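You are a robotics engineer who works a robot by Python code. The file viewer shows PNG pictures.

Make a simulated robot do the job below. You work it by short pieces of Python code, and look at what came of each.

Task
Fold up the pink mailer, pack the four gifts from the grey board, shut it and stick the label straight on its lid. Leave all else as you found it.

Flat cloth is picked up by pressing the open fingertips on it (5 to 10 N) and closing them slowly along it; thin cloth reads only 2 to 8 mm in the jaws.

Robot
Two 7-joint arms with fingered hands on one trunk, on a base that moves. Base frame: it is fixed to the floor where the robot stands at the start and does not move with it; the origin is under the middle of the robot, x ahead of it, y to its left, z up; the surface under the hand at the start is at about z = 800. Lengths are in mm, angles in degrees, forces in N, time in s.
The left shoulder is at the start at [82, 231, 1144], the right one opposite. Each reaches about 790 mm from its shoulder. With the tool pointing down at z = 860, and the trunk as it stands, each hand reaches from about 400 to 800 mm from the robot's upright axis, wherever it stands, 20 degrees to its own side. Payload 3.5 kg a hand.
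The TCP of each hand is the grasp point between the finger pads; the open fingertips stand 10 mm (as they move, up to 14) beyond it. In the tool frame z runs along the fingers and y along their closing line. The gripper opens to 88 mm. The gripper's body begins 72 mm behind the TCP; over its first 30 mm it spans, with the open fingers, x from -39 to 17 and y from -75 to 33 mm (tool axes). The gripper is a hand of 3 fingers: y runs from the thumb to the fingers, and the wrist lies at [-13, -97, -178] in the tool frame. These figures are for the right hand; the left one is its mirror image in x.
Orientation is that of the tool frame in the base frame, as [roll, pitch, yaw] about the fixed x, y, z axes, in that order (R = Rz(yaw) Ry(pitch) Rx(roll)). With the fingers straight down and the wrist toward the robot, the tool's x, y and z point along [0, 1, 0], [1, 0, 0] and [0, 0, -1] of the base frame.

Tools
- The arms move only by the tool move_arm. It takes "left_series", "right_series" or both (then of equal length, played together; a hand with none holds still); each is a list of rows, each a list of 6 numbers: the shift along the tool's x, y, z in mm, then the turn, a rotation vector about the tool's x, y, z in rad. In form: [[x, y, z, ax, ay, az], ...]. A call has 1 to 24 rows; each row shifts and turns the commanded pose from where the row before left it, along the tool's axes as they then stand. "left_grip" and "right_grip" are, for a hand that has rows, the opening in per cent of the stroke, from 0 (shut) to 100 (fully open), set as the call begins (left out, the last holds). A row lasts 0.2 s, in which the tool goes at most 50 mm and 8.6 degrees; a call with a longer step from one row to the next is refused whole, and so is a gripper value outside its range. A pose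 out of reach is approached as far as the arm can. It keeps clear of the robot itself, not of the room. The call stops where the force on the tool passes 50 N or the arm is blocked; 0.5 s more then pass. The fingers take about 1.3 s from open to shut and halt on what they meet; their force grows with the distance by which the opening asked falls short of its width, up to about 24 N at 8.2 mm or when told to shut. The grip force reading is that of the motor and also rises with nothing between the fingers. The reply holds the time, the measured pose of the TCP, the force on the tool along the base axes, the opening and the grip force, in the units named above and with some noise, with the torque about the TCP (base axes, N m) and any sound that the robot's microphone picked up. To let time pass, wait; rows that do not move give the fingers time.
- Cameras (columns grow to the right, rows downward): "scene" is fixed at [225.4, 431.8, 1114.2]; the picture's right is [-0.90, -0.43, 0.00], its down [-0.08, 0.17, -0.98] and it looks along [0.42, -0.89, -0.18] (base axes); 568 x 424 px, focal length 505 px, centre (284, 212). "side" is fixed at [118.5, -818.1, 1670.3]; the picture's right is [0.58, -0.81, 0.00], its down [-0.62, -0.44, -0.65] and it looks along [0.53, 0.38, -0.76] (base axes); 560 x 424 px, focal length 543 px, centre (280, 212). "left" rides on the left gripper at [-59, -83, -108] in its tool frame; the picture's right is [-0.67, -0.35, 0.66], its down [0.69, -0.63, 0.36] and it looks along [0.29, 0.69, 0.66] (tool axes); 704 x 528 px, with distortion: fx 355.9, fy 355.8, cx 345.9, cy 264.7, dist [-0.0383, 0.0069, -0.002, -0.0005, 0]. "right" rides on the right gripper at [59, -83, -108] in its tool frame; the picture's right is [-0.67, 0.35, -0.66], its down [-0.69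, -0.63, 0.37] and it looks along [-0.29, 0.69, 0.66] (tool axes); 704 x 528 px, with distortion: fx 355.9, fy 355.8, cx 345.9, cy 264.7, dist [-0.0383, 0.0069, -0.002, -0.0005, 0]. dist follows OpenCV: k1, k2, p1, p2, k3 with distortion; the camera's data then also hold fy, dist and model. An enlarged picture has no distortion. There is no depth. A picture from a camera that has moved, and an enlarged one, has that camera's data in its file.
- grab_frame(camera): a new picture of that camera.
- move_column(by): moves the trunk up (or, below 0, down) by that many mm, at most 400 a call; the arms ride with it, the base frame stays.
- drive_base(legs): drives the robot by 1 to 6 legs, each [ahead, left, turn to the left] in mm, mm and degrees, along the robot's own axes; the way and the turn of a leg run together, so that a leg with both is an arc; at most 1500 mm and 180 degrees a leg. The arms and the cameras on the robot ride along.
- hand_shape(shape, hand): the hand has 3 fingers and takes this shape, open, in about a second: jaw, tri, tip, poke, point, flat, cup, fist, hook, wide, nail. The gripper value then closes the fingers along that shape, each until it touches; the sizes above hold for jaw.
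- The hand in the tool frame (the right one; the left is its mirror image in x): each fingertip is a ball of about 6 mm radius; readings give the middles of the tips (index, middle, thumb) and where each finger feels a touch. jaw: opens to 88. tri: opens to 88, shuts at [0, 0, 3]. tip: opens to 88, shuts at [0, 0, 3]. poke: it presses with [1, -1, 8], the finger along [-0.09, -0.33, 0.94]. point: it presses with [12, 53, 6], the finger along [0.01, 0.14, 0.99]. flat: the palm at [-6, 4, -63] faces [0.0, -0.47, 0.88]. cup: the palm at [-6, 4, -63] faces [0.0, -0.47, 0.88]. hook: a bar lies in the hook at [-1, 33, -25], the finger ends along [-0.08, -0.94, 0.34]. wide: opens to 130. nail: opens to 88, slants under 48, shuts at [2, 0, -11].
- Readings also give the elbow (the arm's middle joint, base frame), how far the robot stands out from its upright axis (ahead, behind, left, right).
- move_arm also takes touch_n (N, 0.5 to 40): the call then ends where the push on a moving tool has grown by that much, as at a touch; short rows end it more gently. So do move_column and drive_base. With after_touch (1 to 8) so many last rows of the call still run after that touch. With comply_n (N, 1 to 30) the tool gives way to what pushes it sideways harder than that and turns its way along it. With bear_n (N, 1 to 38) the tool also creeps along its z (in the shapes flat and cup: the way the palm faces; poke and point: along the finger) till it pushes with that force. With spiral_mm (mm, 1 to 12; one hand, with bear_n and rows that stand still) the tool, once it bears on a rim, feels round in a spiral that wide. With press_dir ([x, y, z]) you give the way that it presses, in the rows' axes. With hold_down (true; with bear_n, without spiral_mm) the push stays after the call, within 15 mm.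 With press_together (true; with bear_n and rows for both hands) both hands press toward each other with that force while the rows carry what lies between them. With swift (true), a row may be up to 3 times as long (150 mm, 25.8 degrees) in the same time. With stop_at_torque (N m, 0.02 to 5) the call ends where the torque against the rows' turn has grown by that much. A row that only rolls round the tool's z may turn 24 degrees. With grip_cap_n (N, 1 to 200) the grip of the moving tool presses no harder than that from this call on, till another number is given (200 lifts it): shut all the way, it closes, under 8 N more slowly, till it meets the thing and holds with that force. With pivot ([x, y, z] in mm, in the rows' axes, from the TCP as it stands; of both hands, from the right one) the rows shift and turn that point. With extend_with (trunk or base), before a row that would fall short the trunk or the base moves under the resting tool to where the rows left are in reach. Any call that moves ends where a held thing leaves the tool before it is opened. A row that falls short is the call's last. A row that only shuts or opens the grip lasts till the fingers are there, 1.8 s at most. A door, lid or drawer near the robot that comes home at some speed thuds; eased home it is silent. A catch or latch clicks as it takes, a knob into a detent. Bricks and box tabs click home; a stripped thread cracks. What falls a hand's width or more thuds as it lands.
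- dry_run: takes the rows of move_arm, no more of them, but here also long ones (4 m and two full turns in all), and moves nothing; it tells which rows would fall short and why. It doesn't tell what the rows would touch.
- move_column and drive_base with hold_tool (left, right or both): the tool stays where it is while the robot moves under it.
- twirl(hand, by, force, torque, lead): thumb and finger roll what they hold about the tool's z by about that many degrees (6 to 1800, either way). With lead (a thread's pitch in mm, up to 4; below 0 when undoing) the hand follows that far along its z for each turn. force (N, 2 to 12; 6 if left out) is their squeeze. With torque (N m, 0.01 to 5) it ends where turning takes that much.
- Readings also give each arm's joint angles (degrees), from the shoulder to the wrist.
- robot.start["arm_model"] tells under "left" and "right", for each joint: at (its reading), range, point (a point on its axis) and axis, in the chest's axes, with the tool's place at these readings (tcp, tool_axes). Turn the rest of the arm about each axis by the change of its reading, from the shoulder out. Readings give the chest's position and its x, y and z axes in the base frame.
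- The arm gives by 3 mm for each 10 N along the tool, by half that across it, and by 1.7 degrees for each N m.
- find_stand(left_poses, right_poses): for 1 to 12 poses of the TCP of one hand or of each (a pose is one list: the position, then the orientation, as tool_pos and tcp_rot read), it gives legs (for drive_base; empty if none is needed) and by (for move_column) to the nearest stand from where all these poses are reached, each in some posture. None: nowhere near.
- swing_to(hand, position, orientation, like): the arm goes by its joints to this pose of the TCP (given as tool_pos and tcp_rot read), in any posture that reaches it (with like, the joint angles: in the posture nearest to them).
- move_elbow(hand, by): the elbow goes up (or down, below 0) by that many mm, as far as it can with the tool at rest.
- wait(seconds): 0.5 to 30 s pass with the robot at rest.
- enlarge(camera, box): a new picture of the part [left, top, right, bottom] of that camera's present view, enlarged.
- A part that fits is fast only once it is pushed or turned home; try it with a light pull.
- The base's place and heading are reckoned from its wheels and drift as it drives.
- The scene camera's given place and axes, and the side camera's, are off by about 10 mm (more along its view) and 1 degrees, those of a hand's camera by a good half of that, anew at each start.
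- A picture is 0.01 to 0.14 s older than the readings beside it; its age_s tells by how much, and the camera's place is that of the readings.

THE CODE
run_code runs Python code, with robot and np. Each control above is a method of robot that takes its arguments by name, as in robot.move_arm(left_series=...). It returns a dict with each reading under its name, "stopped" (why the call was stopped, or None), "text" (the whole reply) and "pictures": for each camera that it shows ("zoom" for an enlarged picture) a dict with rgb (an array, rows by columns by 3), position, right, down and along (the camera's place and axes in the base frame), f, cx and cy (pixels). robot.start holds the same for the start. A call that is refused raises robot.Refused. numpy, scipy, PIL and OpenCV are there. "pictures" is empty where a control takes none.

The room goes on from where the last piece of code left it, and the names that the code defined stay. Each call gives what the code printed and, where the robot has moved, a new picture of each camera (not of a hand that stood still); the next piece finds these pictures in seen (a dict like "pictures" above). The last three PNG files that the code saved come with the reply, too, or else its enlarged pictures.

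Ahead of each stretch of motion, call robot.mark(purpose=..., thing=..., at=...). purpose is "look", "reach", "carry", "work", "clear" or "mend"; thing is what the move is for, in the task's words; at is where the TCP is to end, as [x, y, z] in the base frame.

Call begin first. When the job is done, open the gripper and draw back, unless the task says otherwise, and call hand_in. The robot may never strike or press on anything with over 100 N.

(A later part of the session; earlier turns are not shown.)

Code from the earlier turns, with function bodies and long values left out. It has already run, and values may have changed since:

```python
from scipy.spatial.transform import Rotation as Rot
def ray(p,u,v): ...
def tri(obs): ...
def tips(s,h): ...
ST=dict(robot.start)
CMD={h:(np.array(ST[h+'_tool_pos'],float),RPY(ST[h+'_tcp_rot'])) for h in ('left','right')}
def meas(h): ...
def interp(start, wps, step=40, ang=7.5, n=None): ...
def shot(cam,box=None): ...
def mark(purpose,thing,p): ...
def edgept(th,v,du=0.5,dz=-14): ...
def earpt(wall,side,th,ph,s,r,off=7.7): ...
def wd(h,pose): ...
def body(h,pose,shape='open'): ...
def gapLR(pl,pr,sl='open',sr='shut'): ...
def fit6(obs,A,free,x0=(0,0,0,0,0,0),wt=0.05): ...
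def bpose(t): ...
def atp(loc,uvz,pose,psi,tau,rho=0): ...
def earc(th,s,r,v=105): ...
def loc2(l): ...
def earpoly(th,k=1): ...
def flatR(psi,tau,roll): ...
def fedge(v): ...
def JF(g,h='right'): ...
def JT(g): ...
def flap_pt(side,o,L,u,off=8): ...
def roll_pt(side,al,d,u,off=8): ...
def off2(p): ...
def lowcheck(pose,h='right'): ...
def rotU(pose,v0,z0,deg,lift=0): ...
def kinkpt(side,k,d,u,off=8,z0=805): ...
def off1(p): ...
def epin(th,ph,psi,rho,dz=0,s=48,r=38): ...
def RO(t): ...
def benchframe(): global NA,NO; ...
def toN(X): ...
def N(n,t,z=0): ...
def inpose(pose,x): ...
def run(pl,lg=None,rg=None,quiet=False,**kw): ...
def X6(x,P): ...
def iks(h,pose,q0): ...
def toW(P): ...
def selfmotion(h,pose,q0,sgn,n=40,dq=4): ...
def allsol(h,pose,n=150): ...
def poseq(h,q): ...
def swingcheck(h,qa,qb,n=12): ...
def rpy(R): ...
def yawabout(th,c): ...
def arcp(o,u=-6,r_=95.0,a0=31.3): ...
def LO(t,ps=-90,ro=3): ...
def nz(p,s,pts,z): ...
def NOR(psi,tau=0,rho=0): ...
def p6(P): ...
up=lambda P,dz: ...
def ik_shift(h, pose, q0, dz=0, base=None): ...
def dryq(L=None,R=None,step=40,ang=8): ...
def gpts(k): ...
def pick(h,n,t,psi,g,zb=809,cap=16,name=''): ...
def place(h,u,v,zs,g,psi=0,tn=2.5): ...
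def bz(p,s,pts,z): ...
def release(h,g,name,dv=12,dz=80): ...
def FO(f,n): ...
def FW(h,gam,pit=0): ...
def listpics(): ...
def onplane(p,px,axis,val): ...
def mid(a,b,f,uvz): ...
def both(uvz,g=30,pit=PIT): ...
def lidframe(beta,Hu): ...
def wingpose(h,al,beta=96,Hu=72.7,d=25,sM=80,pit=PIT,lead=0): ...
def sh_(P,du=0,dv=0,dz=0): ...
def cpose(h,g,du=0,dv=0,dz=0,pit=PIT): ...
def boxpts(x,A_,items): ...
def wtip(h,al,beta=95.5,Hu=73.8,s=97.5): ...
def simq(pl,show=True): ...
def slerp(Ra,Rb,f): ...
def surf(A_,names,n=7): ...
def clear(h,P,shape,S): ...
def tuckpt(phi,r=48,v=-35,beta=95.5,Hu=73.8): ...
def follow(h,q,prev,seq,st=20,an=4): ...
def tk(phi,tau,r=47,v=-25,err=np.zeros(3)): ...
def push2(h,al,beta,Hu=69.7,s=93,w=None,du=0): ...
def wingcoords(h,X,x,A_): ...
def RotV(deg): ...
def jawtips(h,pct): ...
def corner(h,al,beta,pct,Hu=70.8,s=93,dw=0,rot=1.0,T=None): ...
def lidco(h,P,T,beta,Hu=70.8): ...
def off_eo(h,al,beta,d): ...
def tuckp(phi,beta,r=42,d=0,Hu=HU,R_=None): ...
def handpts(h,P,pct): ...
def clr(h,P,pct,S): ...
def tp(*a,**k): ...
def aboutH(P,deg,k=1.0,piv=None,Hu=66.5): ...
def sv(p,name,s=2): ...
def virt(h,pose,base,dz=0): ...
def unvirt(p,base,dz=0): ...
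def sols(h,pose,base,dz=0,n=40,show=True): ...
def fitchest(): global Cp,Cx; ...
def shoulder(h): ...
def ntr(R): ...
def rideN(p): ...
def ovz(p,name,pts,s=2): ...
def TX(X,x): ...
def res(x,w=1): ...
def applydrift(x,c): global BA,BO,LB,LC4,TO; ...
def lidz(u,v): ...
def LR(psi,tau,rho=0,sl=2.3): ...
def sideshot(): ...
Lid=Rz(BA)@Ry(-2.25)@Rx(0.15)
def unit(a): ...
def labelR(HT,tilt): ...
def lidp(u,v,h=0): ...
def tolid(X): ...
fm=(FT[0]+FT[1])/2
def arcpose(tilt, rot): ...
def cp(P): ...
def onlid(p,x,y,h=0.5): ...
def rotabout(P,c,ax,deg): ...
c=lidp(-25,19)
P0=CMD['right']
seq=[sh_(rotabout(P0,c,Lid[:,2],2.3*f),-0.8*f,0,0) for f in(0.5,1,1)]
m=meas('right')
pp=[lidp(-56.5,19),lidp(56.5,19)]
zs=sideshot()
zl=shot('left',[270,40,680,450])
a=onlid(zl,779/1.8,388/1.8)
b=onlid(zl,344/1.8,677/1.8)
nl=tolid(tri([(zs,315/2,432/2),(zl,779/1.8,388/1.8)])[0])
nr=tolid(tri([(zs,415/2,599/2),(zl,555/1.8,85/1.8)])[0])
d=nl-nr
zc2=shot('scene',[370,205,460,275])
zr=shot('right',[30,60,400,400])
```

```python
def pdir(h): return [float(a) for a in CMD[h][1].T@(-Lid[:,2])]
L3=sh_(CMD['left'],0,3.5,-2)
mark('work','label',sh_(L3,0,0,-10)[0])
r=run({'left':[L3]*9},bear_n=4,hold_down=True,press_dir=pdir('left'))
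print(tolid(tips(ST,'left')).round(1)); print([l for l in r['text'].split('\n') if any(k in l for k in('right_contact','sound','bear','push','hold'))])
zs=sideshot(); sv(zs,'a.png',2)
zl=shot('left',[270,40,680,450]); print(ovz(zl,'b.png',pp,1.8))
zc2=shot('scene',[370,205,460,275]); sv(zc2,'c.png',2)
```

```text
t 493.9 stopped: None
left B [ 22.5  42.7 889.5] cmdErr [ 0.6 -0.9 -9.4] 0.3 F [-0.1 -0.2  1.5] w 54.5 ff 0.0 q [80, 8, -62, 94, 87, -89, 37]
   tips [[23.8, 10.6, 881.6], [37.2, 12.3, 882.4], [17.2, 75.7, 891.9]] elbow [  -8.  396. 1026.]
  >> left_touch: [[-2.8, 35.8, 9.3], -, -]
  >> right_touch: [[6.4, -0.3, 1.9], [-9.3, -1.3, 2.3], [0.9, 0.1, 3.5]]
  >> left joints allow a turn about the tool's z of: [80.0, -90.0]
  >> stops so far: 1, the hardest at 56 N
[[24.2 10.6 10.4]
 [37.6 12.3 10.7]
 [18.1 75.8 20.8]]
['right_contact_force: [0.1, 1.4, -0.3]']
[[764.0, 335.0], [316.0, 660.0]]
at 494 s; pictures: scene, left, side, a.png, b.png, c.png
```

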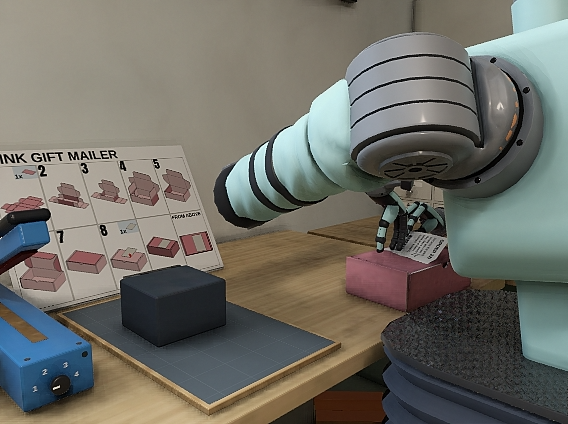

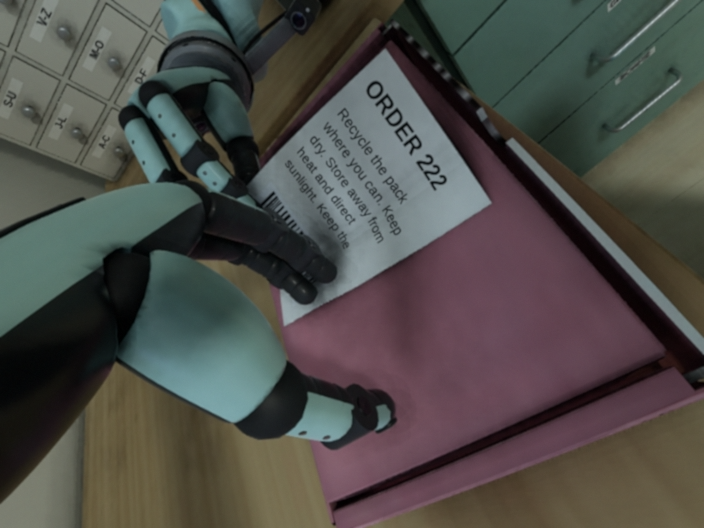

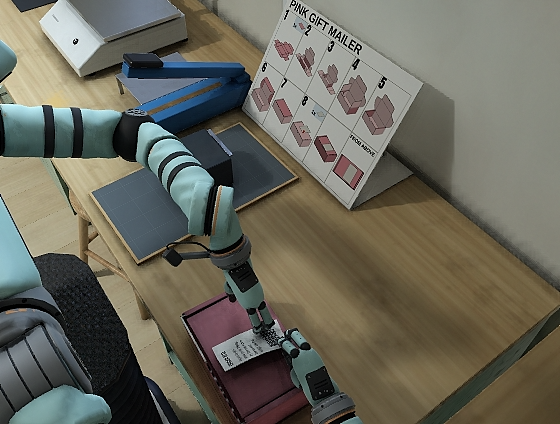

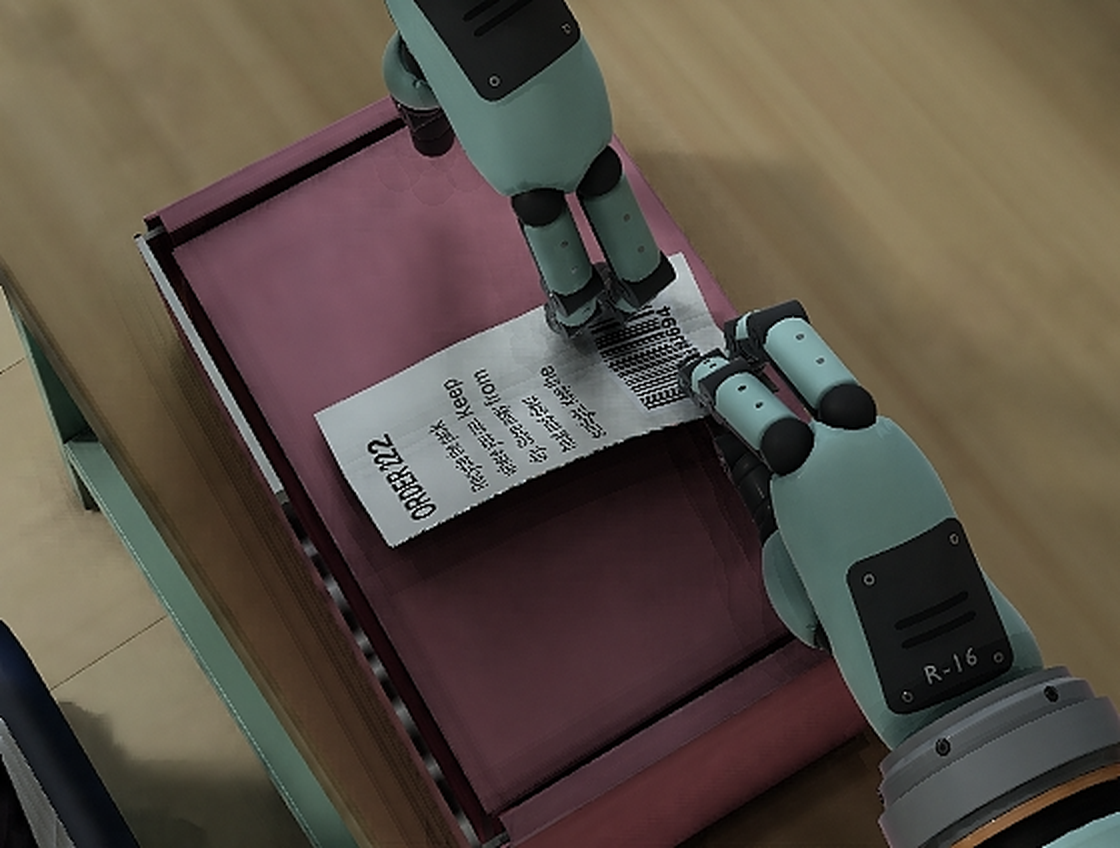

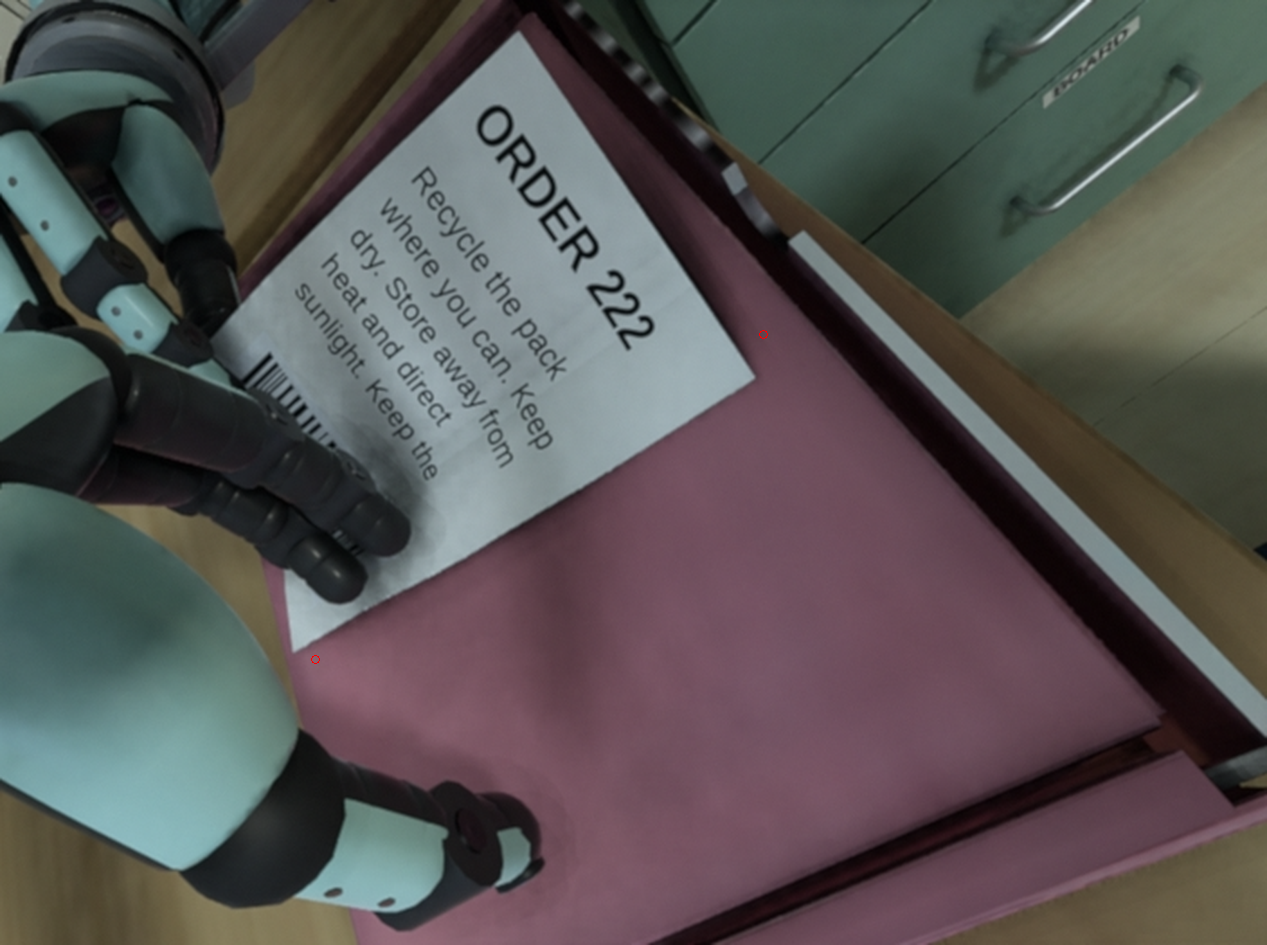

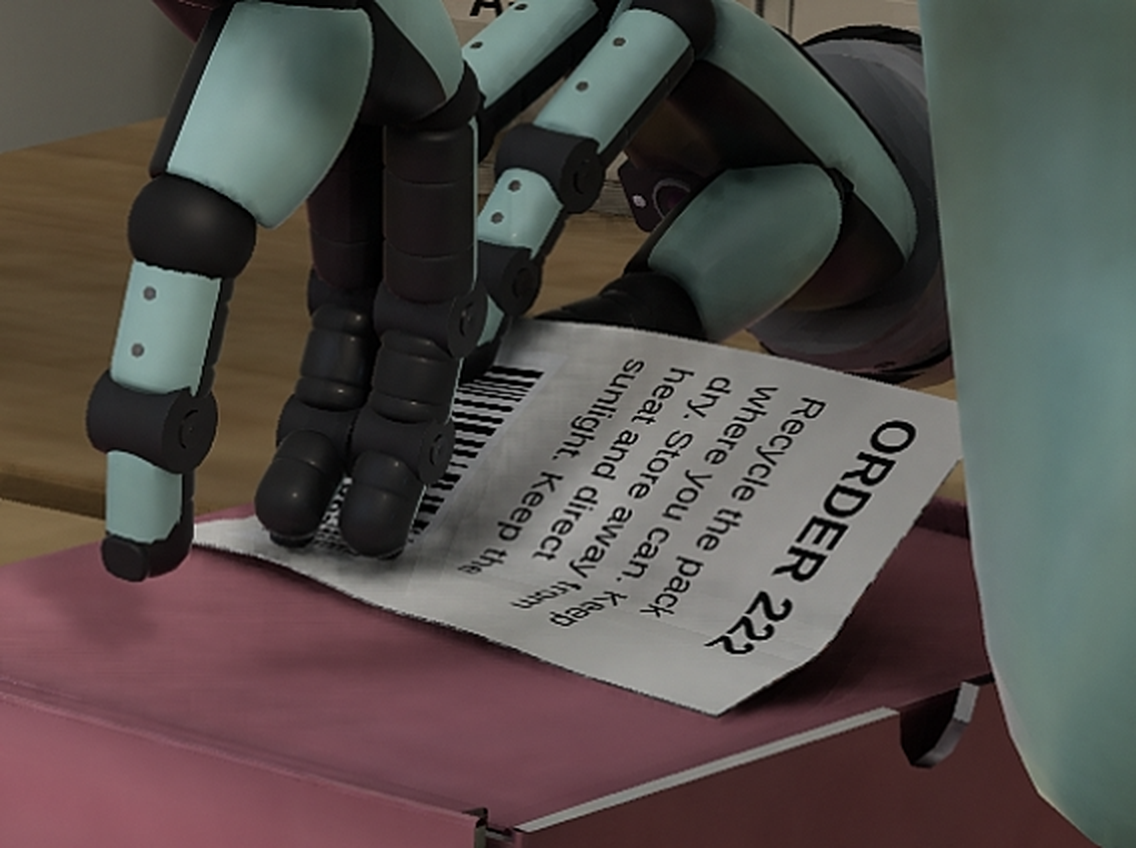

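```python
print('left cam edge',[onlid(zl,x/1.8,y/1.8).round(1).tolist() for x,y in[(755,377),(670,432),(600,478),(520,525),(450,567),(380,602),(293,652)]])
print('side edge',[onlid(zs,x/2,y/2).round(1).tolist() for x,y in[(315,415),(380,383),(450,346),(540,309),(682,253)]])
print('scene edge',[onlid(zc2,x/2,y/2).round(1).tolist() for x,y in[(717,714),(600,678),(487,640),(380,605),(290,568)]])
print('NL',tolid(tri([(zs,315/2,415/2),(zl,755/1.8,377/1.8),(zc2,717/2,714/2)])[0]).round(1),'FL',tolid(tri([(zs,682/2,253/2),(zl,293/1.8,652/1.8)])[0]).round(1),'NR',tolid(tri([(zs,392/2,547/2),(zl,518/1.8,31/1.8)])[0]).round(1))
print(r['text'])
```

```text
left cam edge [[-51.3, 25.1, 0.5], [-34.8, 24.2, 0.5], [-19.9, 23.6, 0.5], [-1.7, 21.8, 0.5], [15.9, 20.2, 0.5], [34.8, 17.0, 0.5], [61.9, 14.0, 0.5]]
side edge [[-52.7, 26.9, 0.5], [-32.4, 25.7, 0.5], [-10.0, 25.0, 0.5], [17.7, 21.2, 0.5], [61.9, 14.5, 0.5]]
scene edge [[-52.6, 26.5, 0.5], [-31.4, 25.2, 0.5], [-9.1, 22.4, 0.5], [12.5, 20.1, 0.5], [34.1, 14.5, 0.5]]
NL [-52.1  26.1   0.9] FL [61.7 14.2  0.9] NR [-55.7 -36.5  38.7]
t: 493.9
left_tool_pos: [455.8, -514.2, 889.5]
left_tcp_rot: [-172.3, -2.1, -14.5]
left_contact_force: [-0.2, -0.1, 1.5]
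left_mean force: [-0.14, -0.06, 1.12]
left_still pressing with: 4
left_moment: [-0.05, 0.02, 0.01]
left_gripper_width: 54.5
left_finger_force: 0.0
left_shape: jaw
left_fingertips: [[-4.4, 32.6, 3.4], [9.1, 33.1, 3.0], [0.5, -33.5, 2.1]]
left_touch: [[-2.8, 35.8, 9.3], -, -]
left_joint angles: [80.5, 7.7, -62.5, 93.5, 87.4, -89.1, 36.6]
left_elbow: [572.5, -179.7, 1025.9]
right_tool_pos: [442.0, -598.2, 899.2]
right_tcp_rot: [117.9, -4.2, 150.6]
right_contact_force: [0.1, 1.4, -0.3]
right_mean force: [-0.18, 0.34, -0.17]
right_moment: [-0.03, -0.01, 0.04]
right_gripper_width: 0.0
right_finger_force: 12.1
right_shape: jaw
right_fingertips: [[5.7, 2.7, 3.2], [-8.9, 3.1, 2.9], [0.7, -5.2, 2.0]]
right_touch: [[6.4, -0.3, 1.9], [-9.3, -1.3, 2.3], [0.9, 0.1, 3.5]]
right_joint angles: [11.4, 74.6, -28.7, 97.0, -22.4, 80.8, 40.5]
right_elbow: [95.8, -745.4, 1023.0]
left joints allow a turn about the tool's z of: [80.0, -90.0]
trunk travel left (down, up): [-201.0, 254.0]
robot x, y, heading: [176.1, -215.8, -20.4]
stands out: [438.0, 261.0, 305.0, 592.0]
chest position: [196.4, -226.7, 1122.8]
chest axes: [[0.9254, -0.3377, -0.1719], [0.3431, 0.9393, 0.002], [0.1608, -0.0608, 0.9851]]
stops so far: 1, the hardest at 56 N
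at 494 s; pictures: none, as the robot has not moved
```

```python
RL=CMD['left'][1]
Lup=(lidp(29,12,22)-RL@fm,RL); L4=(lidp(-30,13,24)-RL@fm,RL)
pl={'left':[(lidp(30.5,11.5,16)-RL@fm,RL),Lup]+interp(Lup,[L4],n=3)}
mark('mend','label',L4[0])
r=run(pl)
print(tolid(tips(ST,'left')).round(1))
zs=sideshot(); sv(zs,'a.png',2)
zl=shot('left',[170,60,580,470]); print(ovz(zl,'b.png',pp,1.8))
zc2=shot('scene',[370,205,460,275]); sv(zc2,'c.png',2)
```

```text
t 495.4 stopped: None
left B [-40.   44.6 900.6] cmdErr [-1.1  0.5  0.1] 0.2 F [-0.1  0.2 -0.6] w 54.6 ff 0.0 q [82, 8, -66, 105, 87, -92, 51]
   tips [[-38.6, 12.6, 892.6], [-25.3, 14.3, 893.4], [-45.3, 77.7, 903.1]] elbow [  -6.  396. 1032.]
  >> right_touch: [[6.8, -0.2, 2.1], [-10.0, -0.8, 2.7], [-0.1, -1.4, 2.3]]
  >> left joints allow a turn about the tool's z of: [100.0, -80.0]
  >> stops so far: 1, the hardest at 56 N
[[-37.7  12.6  23.9]
 [-24.3  14.4  24.2]
 [-44.   77.8  34.5]]
[[661.0, 500.0], [328.0, 733.0]]
at 495 s; pictures: scene, left, side, a.png, b.png, c.png
```

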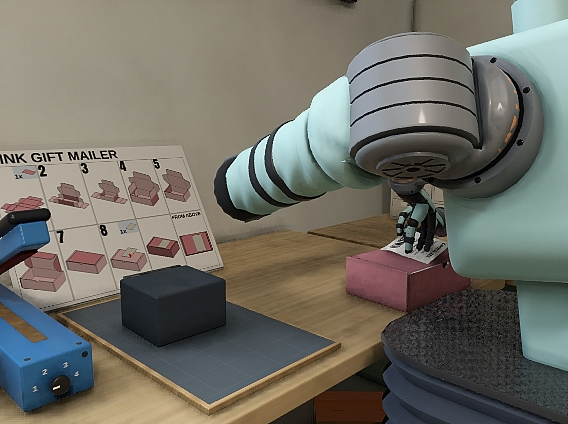

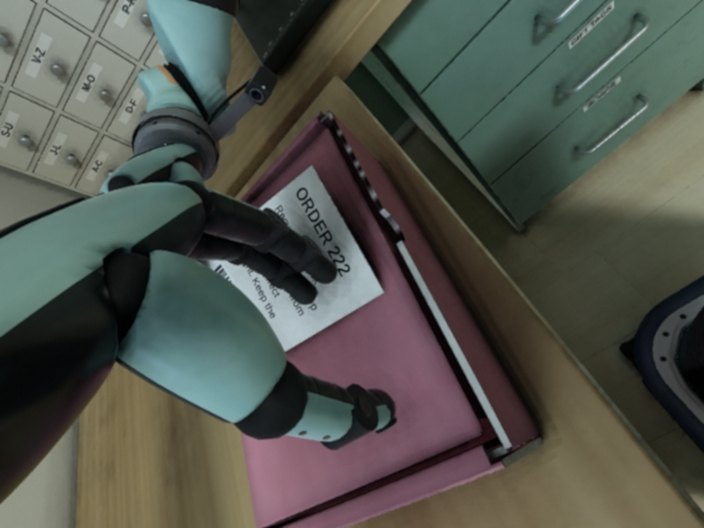

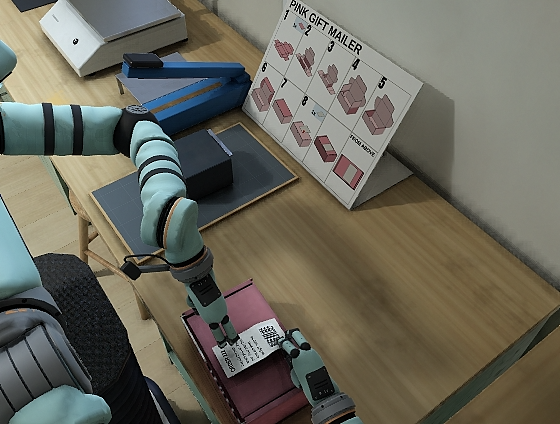

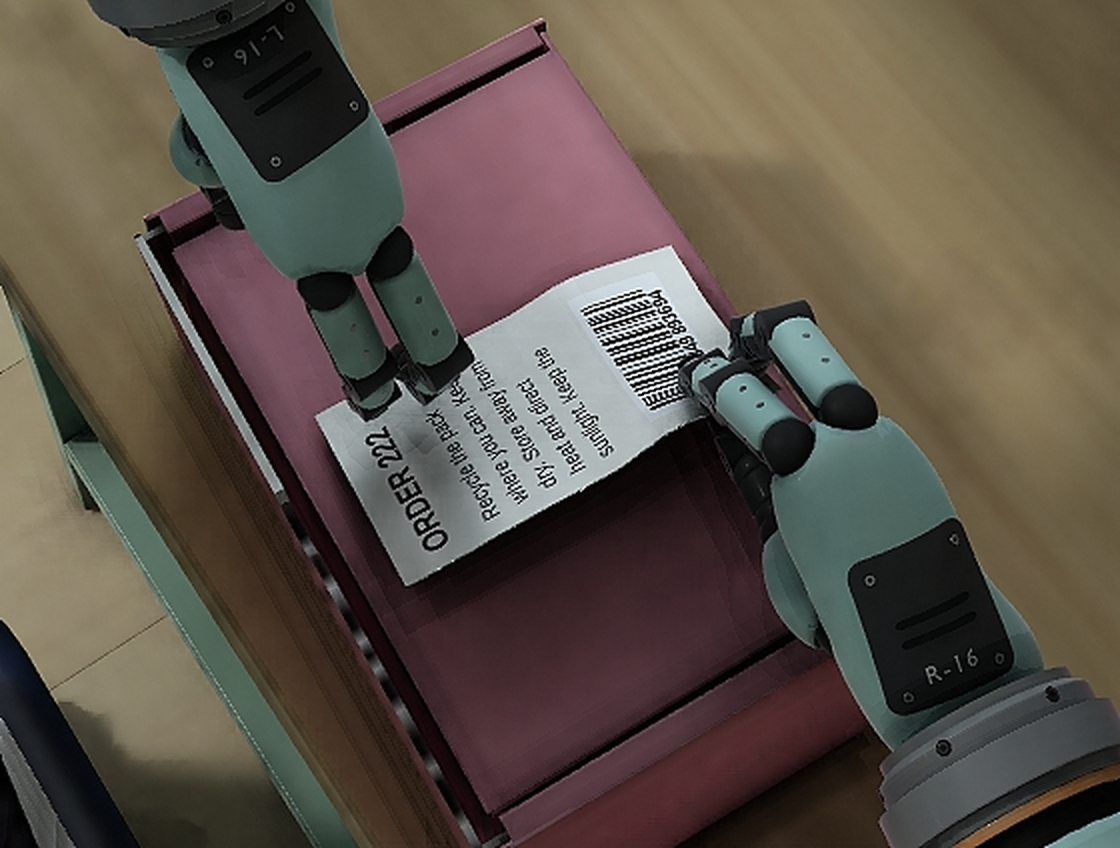

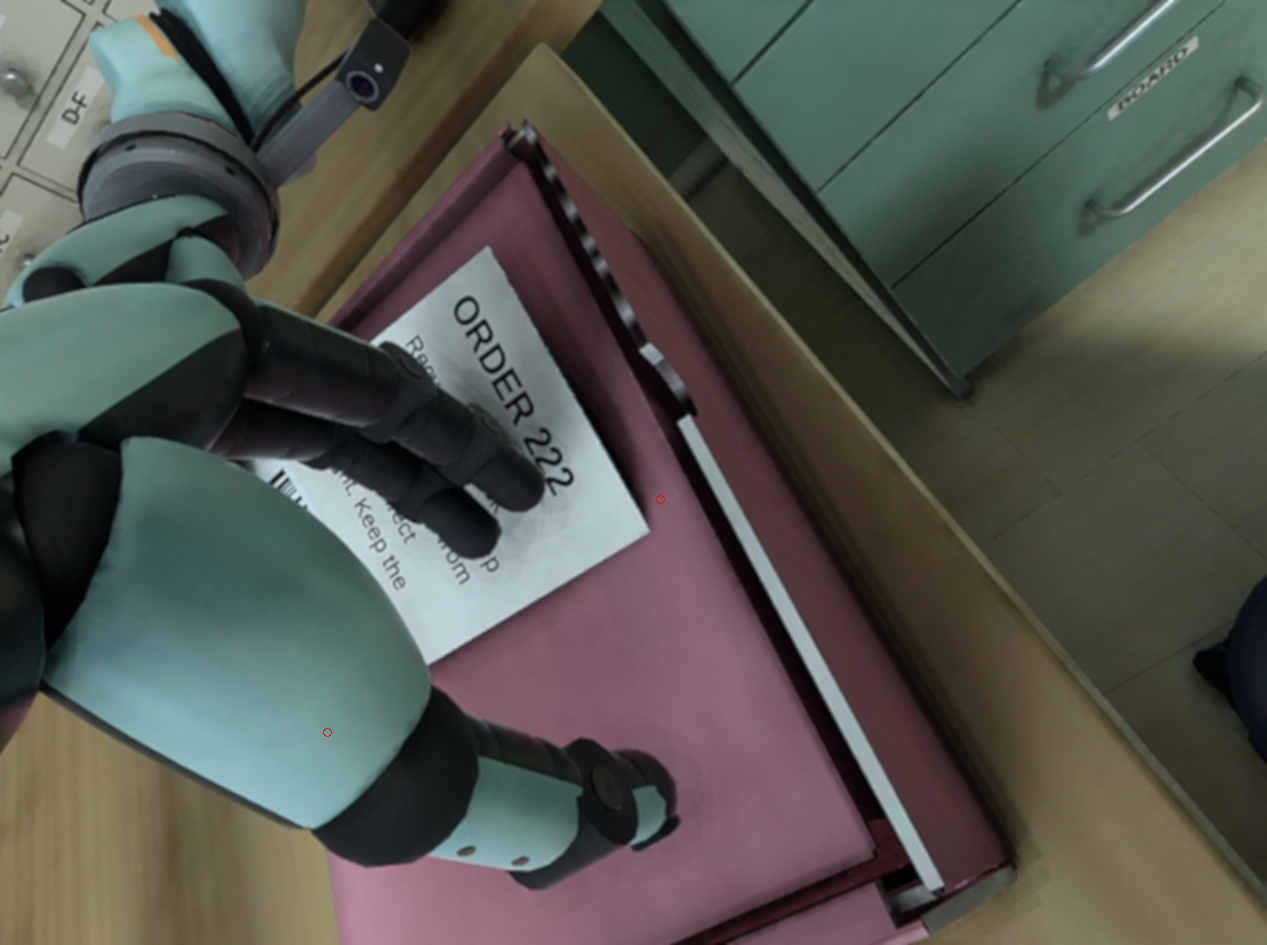

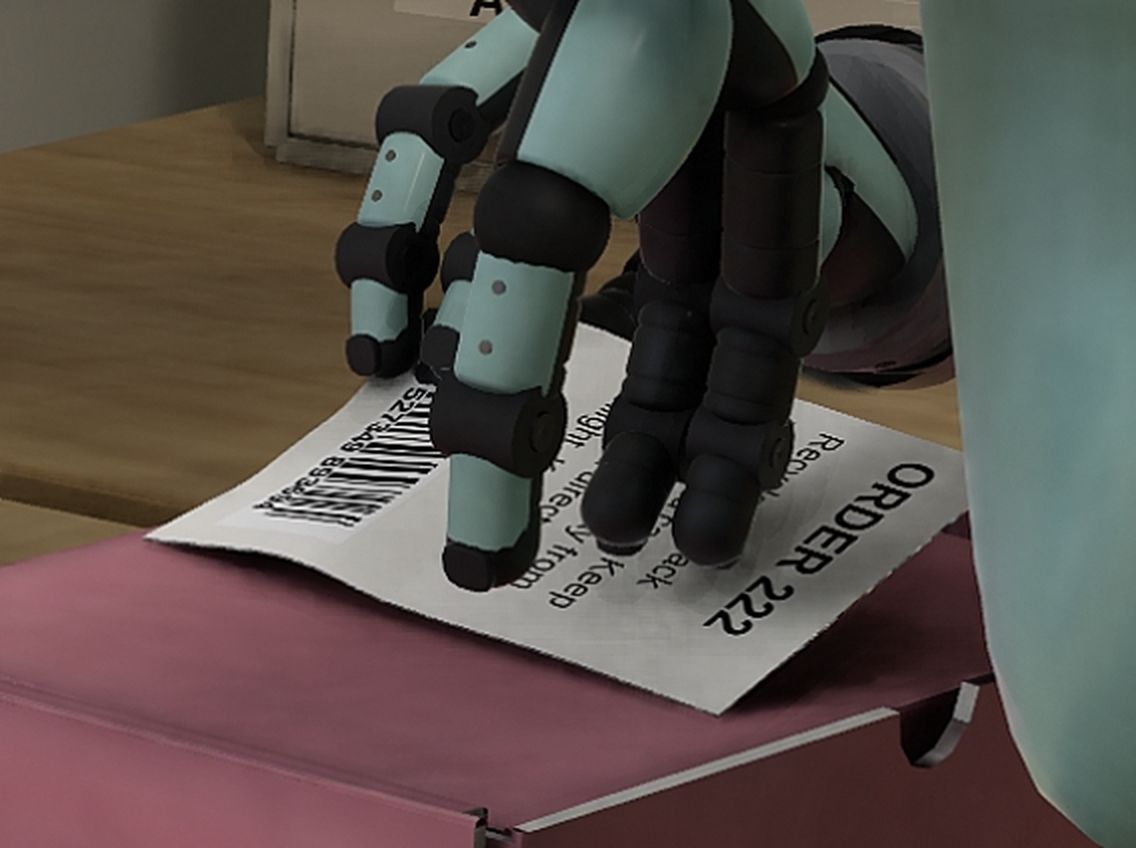

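```python
a=onlid(zs,316/2,415/2); b=onlid(zs,671/2,246/2); print(a.round(1),b.round(1),np.degrees(np.arctan2(*(b-a)[1::-1])).round(2))
c=lidp(a[0],a[1]); P0=CMD['right']
seq=[sh_(rotabout(P0,c,Lid[:,2],4.0*f),-4*f,0,0) for f in(0.25,0.5,0.75,1,1)]
mark('mend','label',seq[-1][0])
r=run({'right':seq})
m=meas('right'); print(tolid(m[0]).round(1))
zs=sideshot(); sv(zs,'a.png',2)
zl=shot('left',[170,60,580,470]); sv(zl,'b.png',1.8)
zc2=shot('scene',[370,205,460,275]); sv(zc2,'c.png',2)
```

```text
[-52.4  26.7   0.5] [60.4 18.2  0.5] -4.34
t 496.6 stopped: None
right B [ 45.7 -33.5 898.5] cmdErr [ 2.4 -0.8  1. ] 0.2 F [0.2 0.8 1.3] w 0.0 ff 12.4 q [15, 74, -31, 96, -26, 84, 42]
   tips [[40.1, -29.3, 899.8], [56.8, -28.8, 898.9], [44.5, -34.2, 893.0]] elbow [-202. -313. 1021.]
  >> right_touch: [[6.4, 0.2, 2.1], [-10.1, -0.6, 3.2], [-0.4, -0.9, 1.6]]
  >> right joints allow a turn about the tool's z of: [220.0, -260.0]
  >> stops so far: 1, the hardest at 56 N
[ 46.7 -33.5  26.6]
at 497 s; pictures: scene, right, side, a.png, b.png, c.png
```

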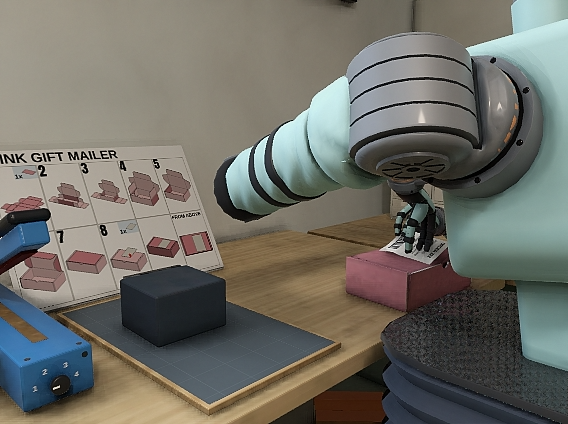

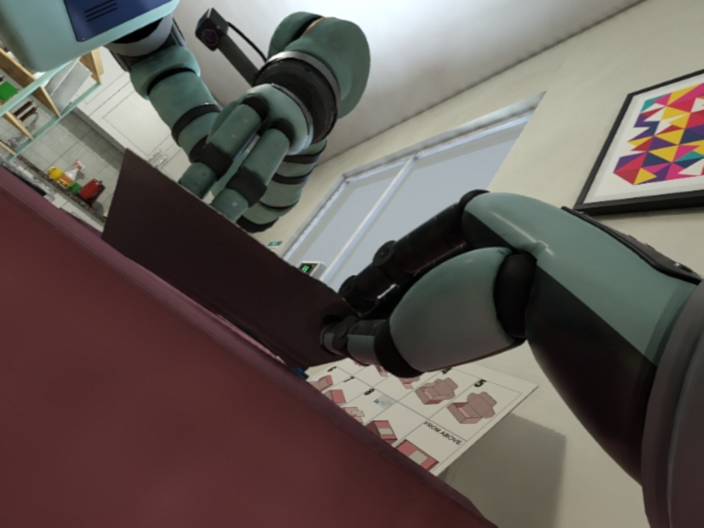

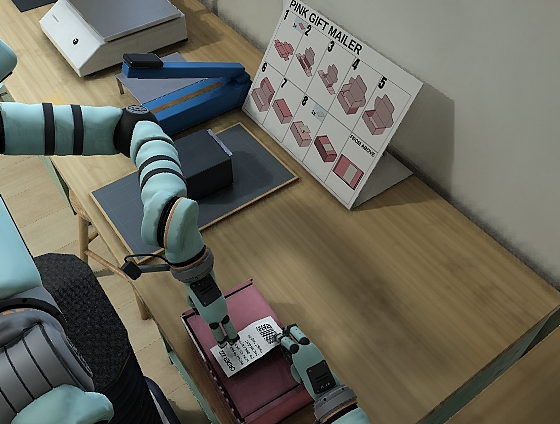

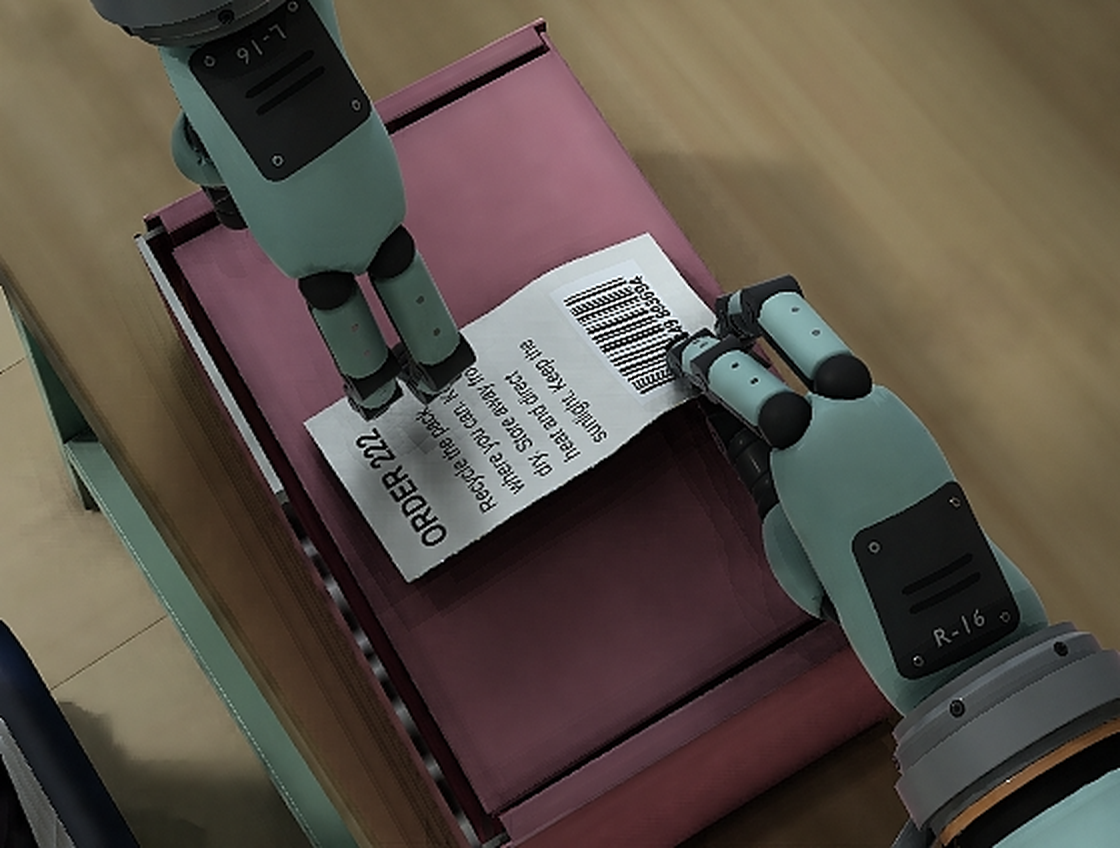

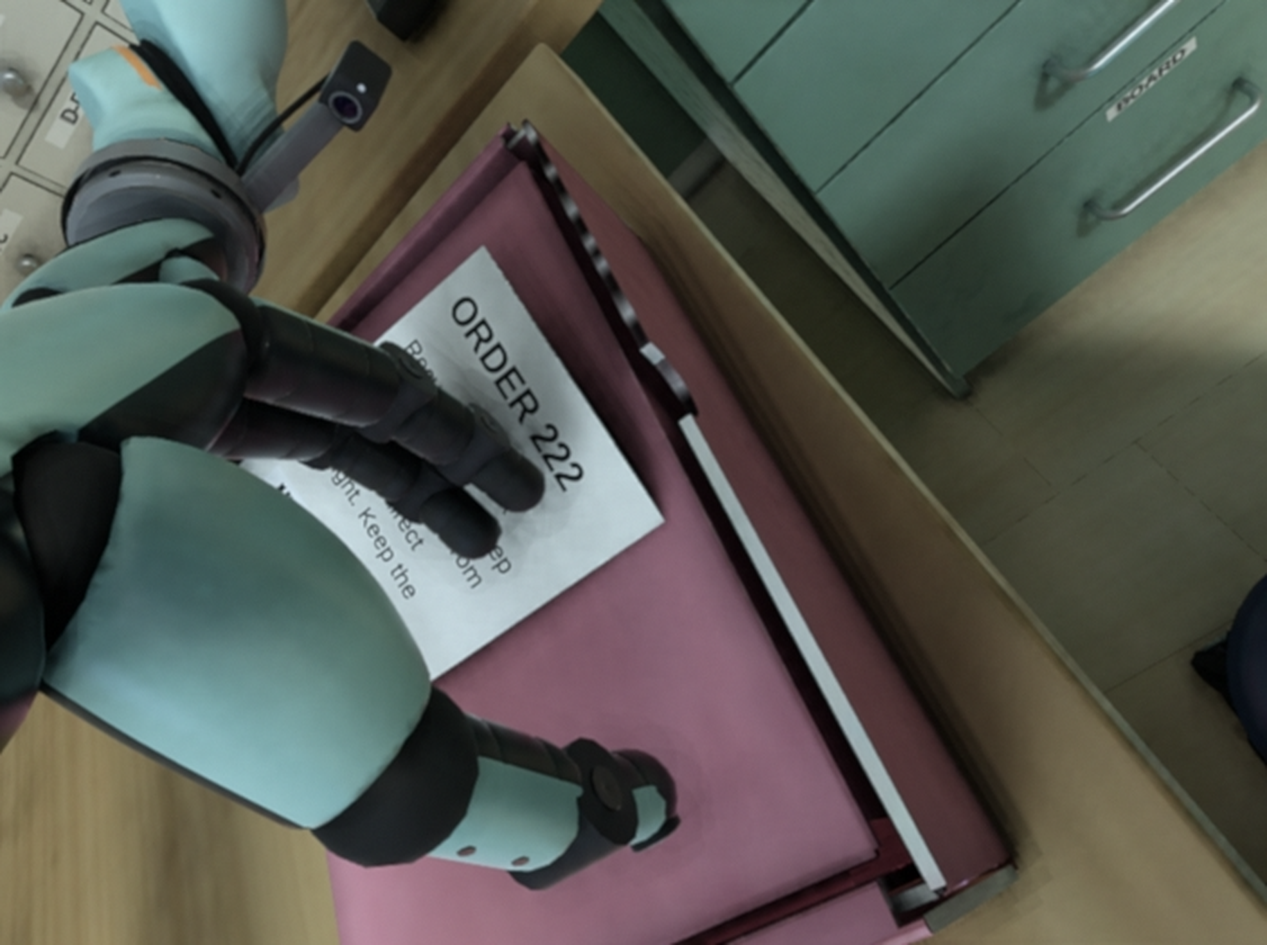

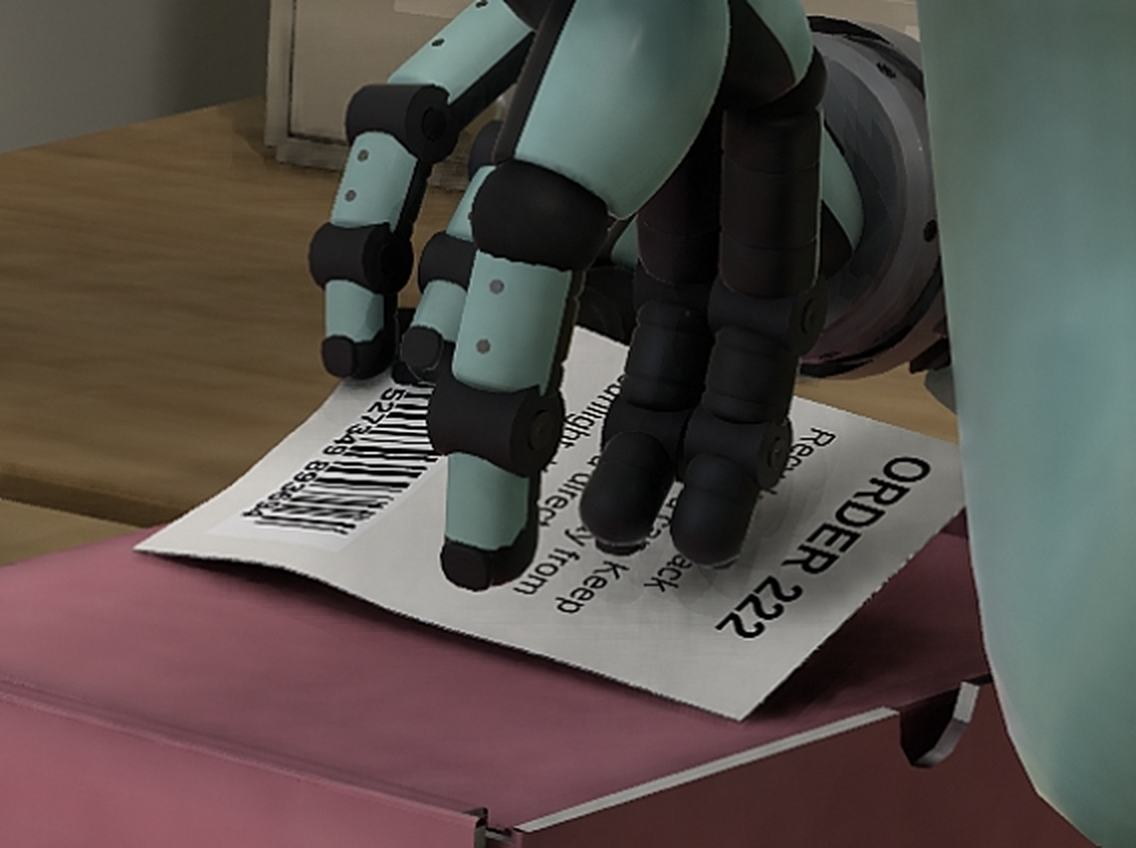

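```python
a=onlid(zs,304/2,423/2); b=onlid(zs,647/2,233/2); print(a.round(1),b.round(1),np.degrees(np.arctan2(*(b-a)[1::-1])).round(2))
L5=(lidp(-31,19,12.5)-RL@fm,RL)
mark('work','label',sh_(L5,0,0,-6)[0])
r=run({'left':[(lidp(-31,19,17)-RL@fm,RL),L5]},quiet=True)
r=run({'left':[CMD['left']]*10},bear_n=5,hold_down=True,press_dir=pdir('left'))
print(tolid(tips(ST,'left')).round(1)); print([l for l in r['text'].split('\n') if any(k in l for k in('mean','sound','press'))])
zs=sideshot(); sv(zs,'a.png',2)
zl=shot('left',[170,60,580,470]); sv(zl,'b.png',1.8)
zc2=shot('scene',[370,205,460,275]); sv(zc2,'c.png',2)
```

```text
[-56.4  26.4   0.5] [56.6 25.7  0.5] -0.37
t 499.7 stopped: None
left B [-41.7  50.5 883.2] cmdErr [-2.2  0.3 -5.8] 0.2 F [ 0.8 -0.2  4.6] w 54.4 ff 0.0 q [80, 9, -68, 106, 84, -91, 50]
   tips [[-40.3, 18.3, 875.4], [-26.9, 20.1, 876.2], [-46.9, 83.5, 885.5]] elbow [ -10.  406. 1022.]
  >> left_touch: [[-8.0, 35.5, 9.8], [5.4, 33.3, 10.2], -]
  >> right_touch: [[6.0, 0.2, 1.9], [-10.2, -1.3, 3.0], [0.2, -1.0, 3.8]]
  >> left joints allow a turn about the tool's z of: [100.0, -80.0]
  >> stops so far: 1, the hardest at 56 N
[[-40.   18.4   6.7]
 [-26.6  20.1   7. ]
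 [-46.3  83.6  16.9]]
['left_mean force: [0.26, -0.2, 2.76]', 'left_still pressing with: 5', 'right_mean force: [0.0, 0.37, -0.32]']
at 500 s; pictures: scene, left, side, a.png, b.png, c.png
```

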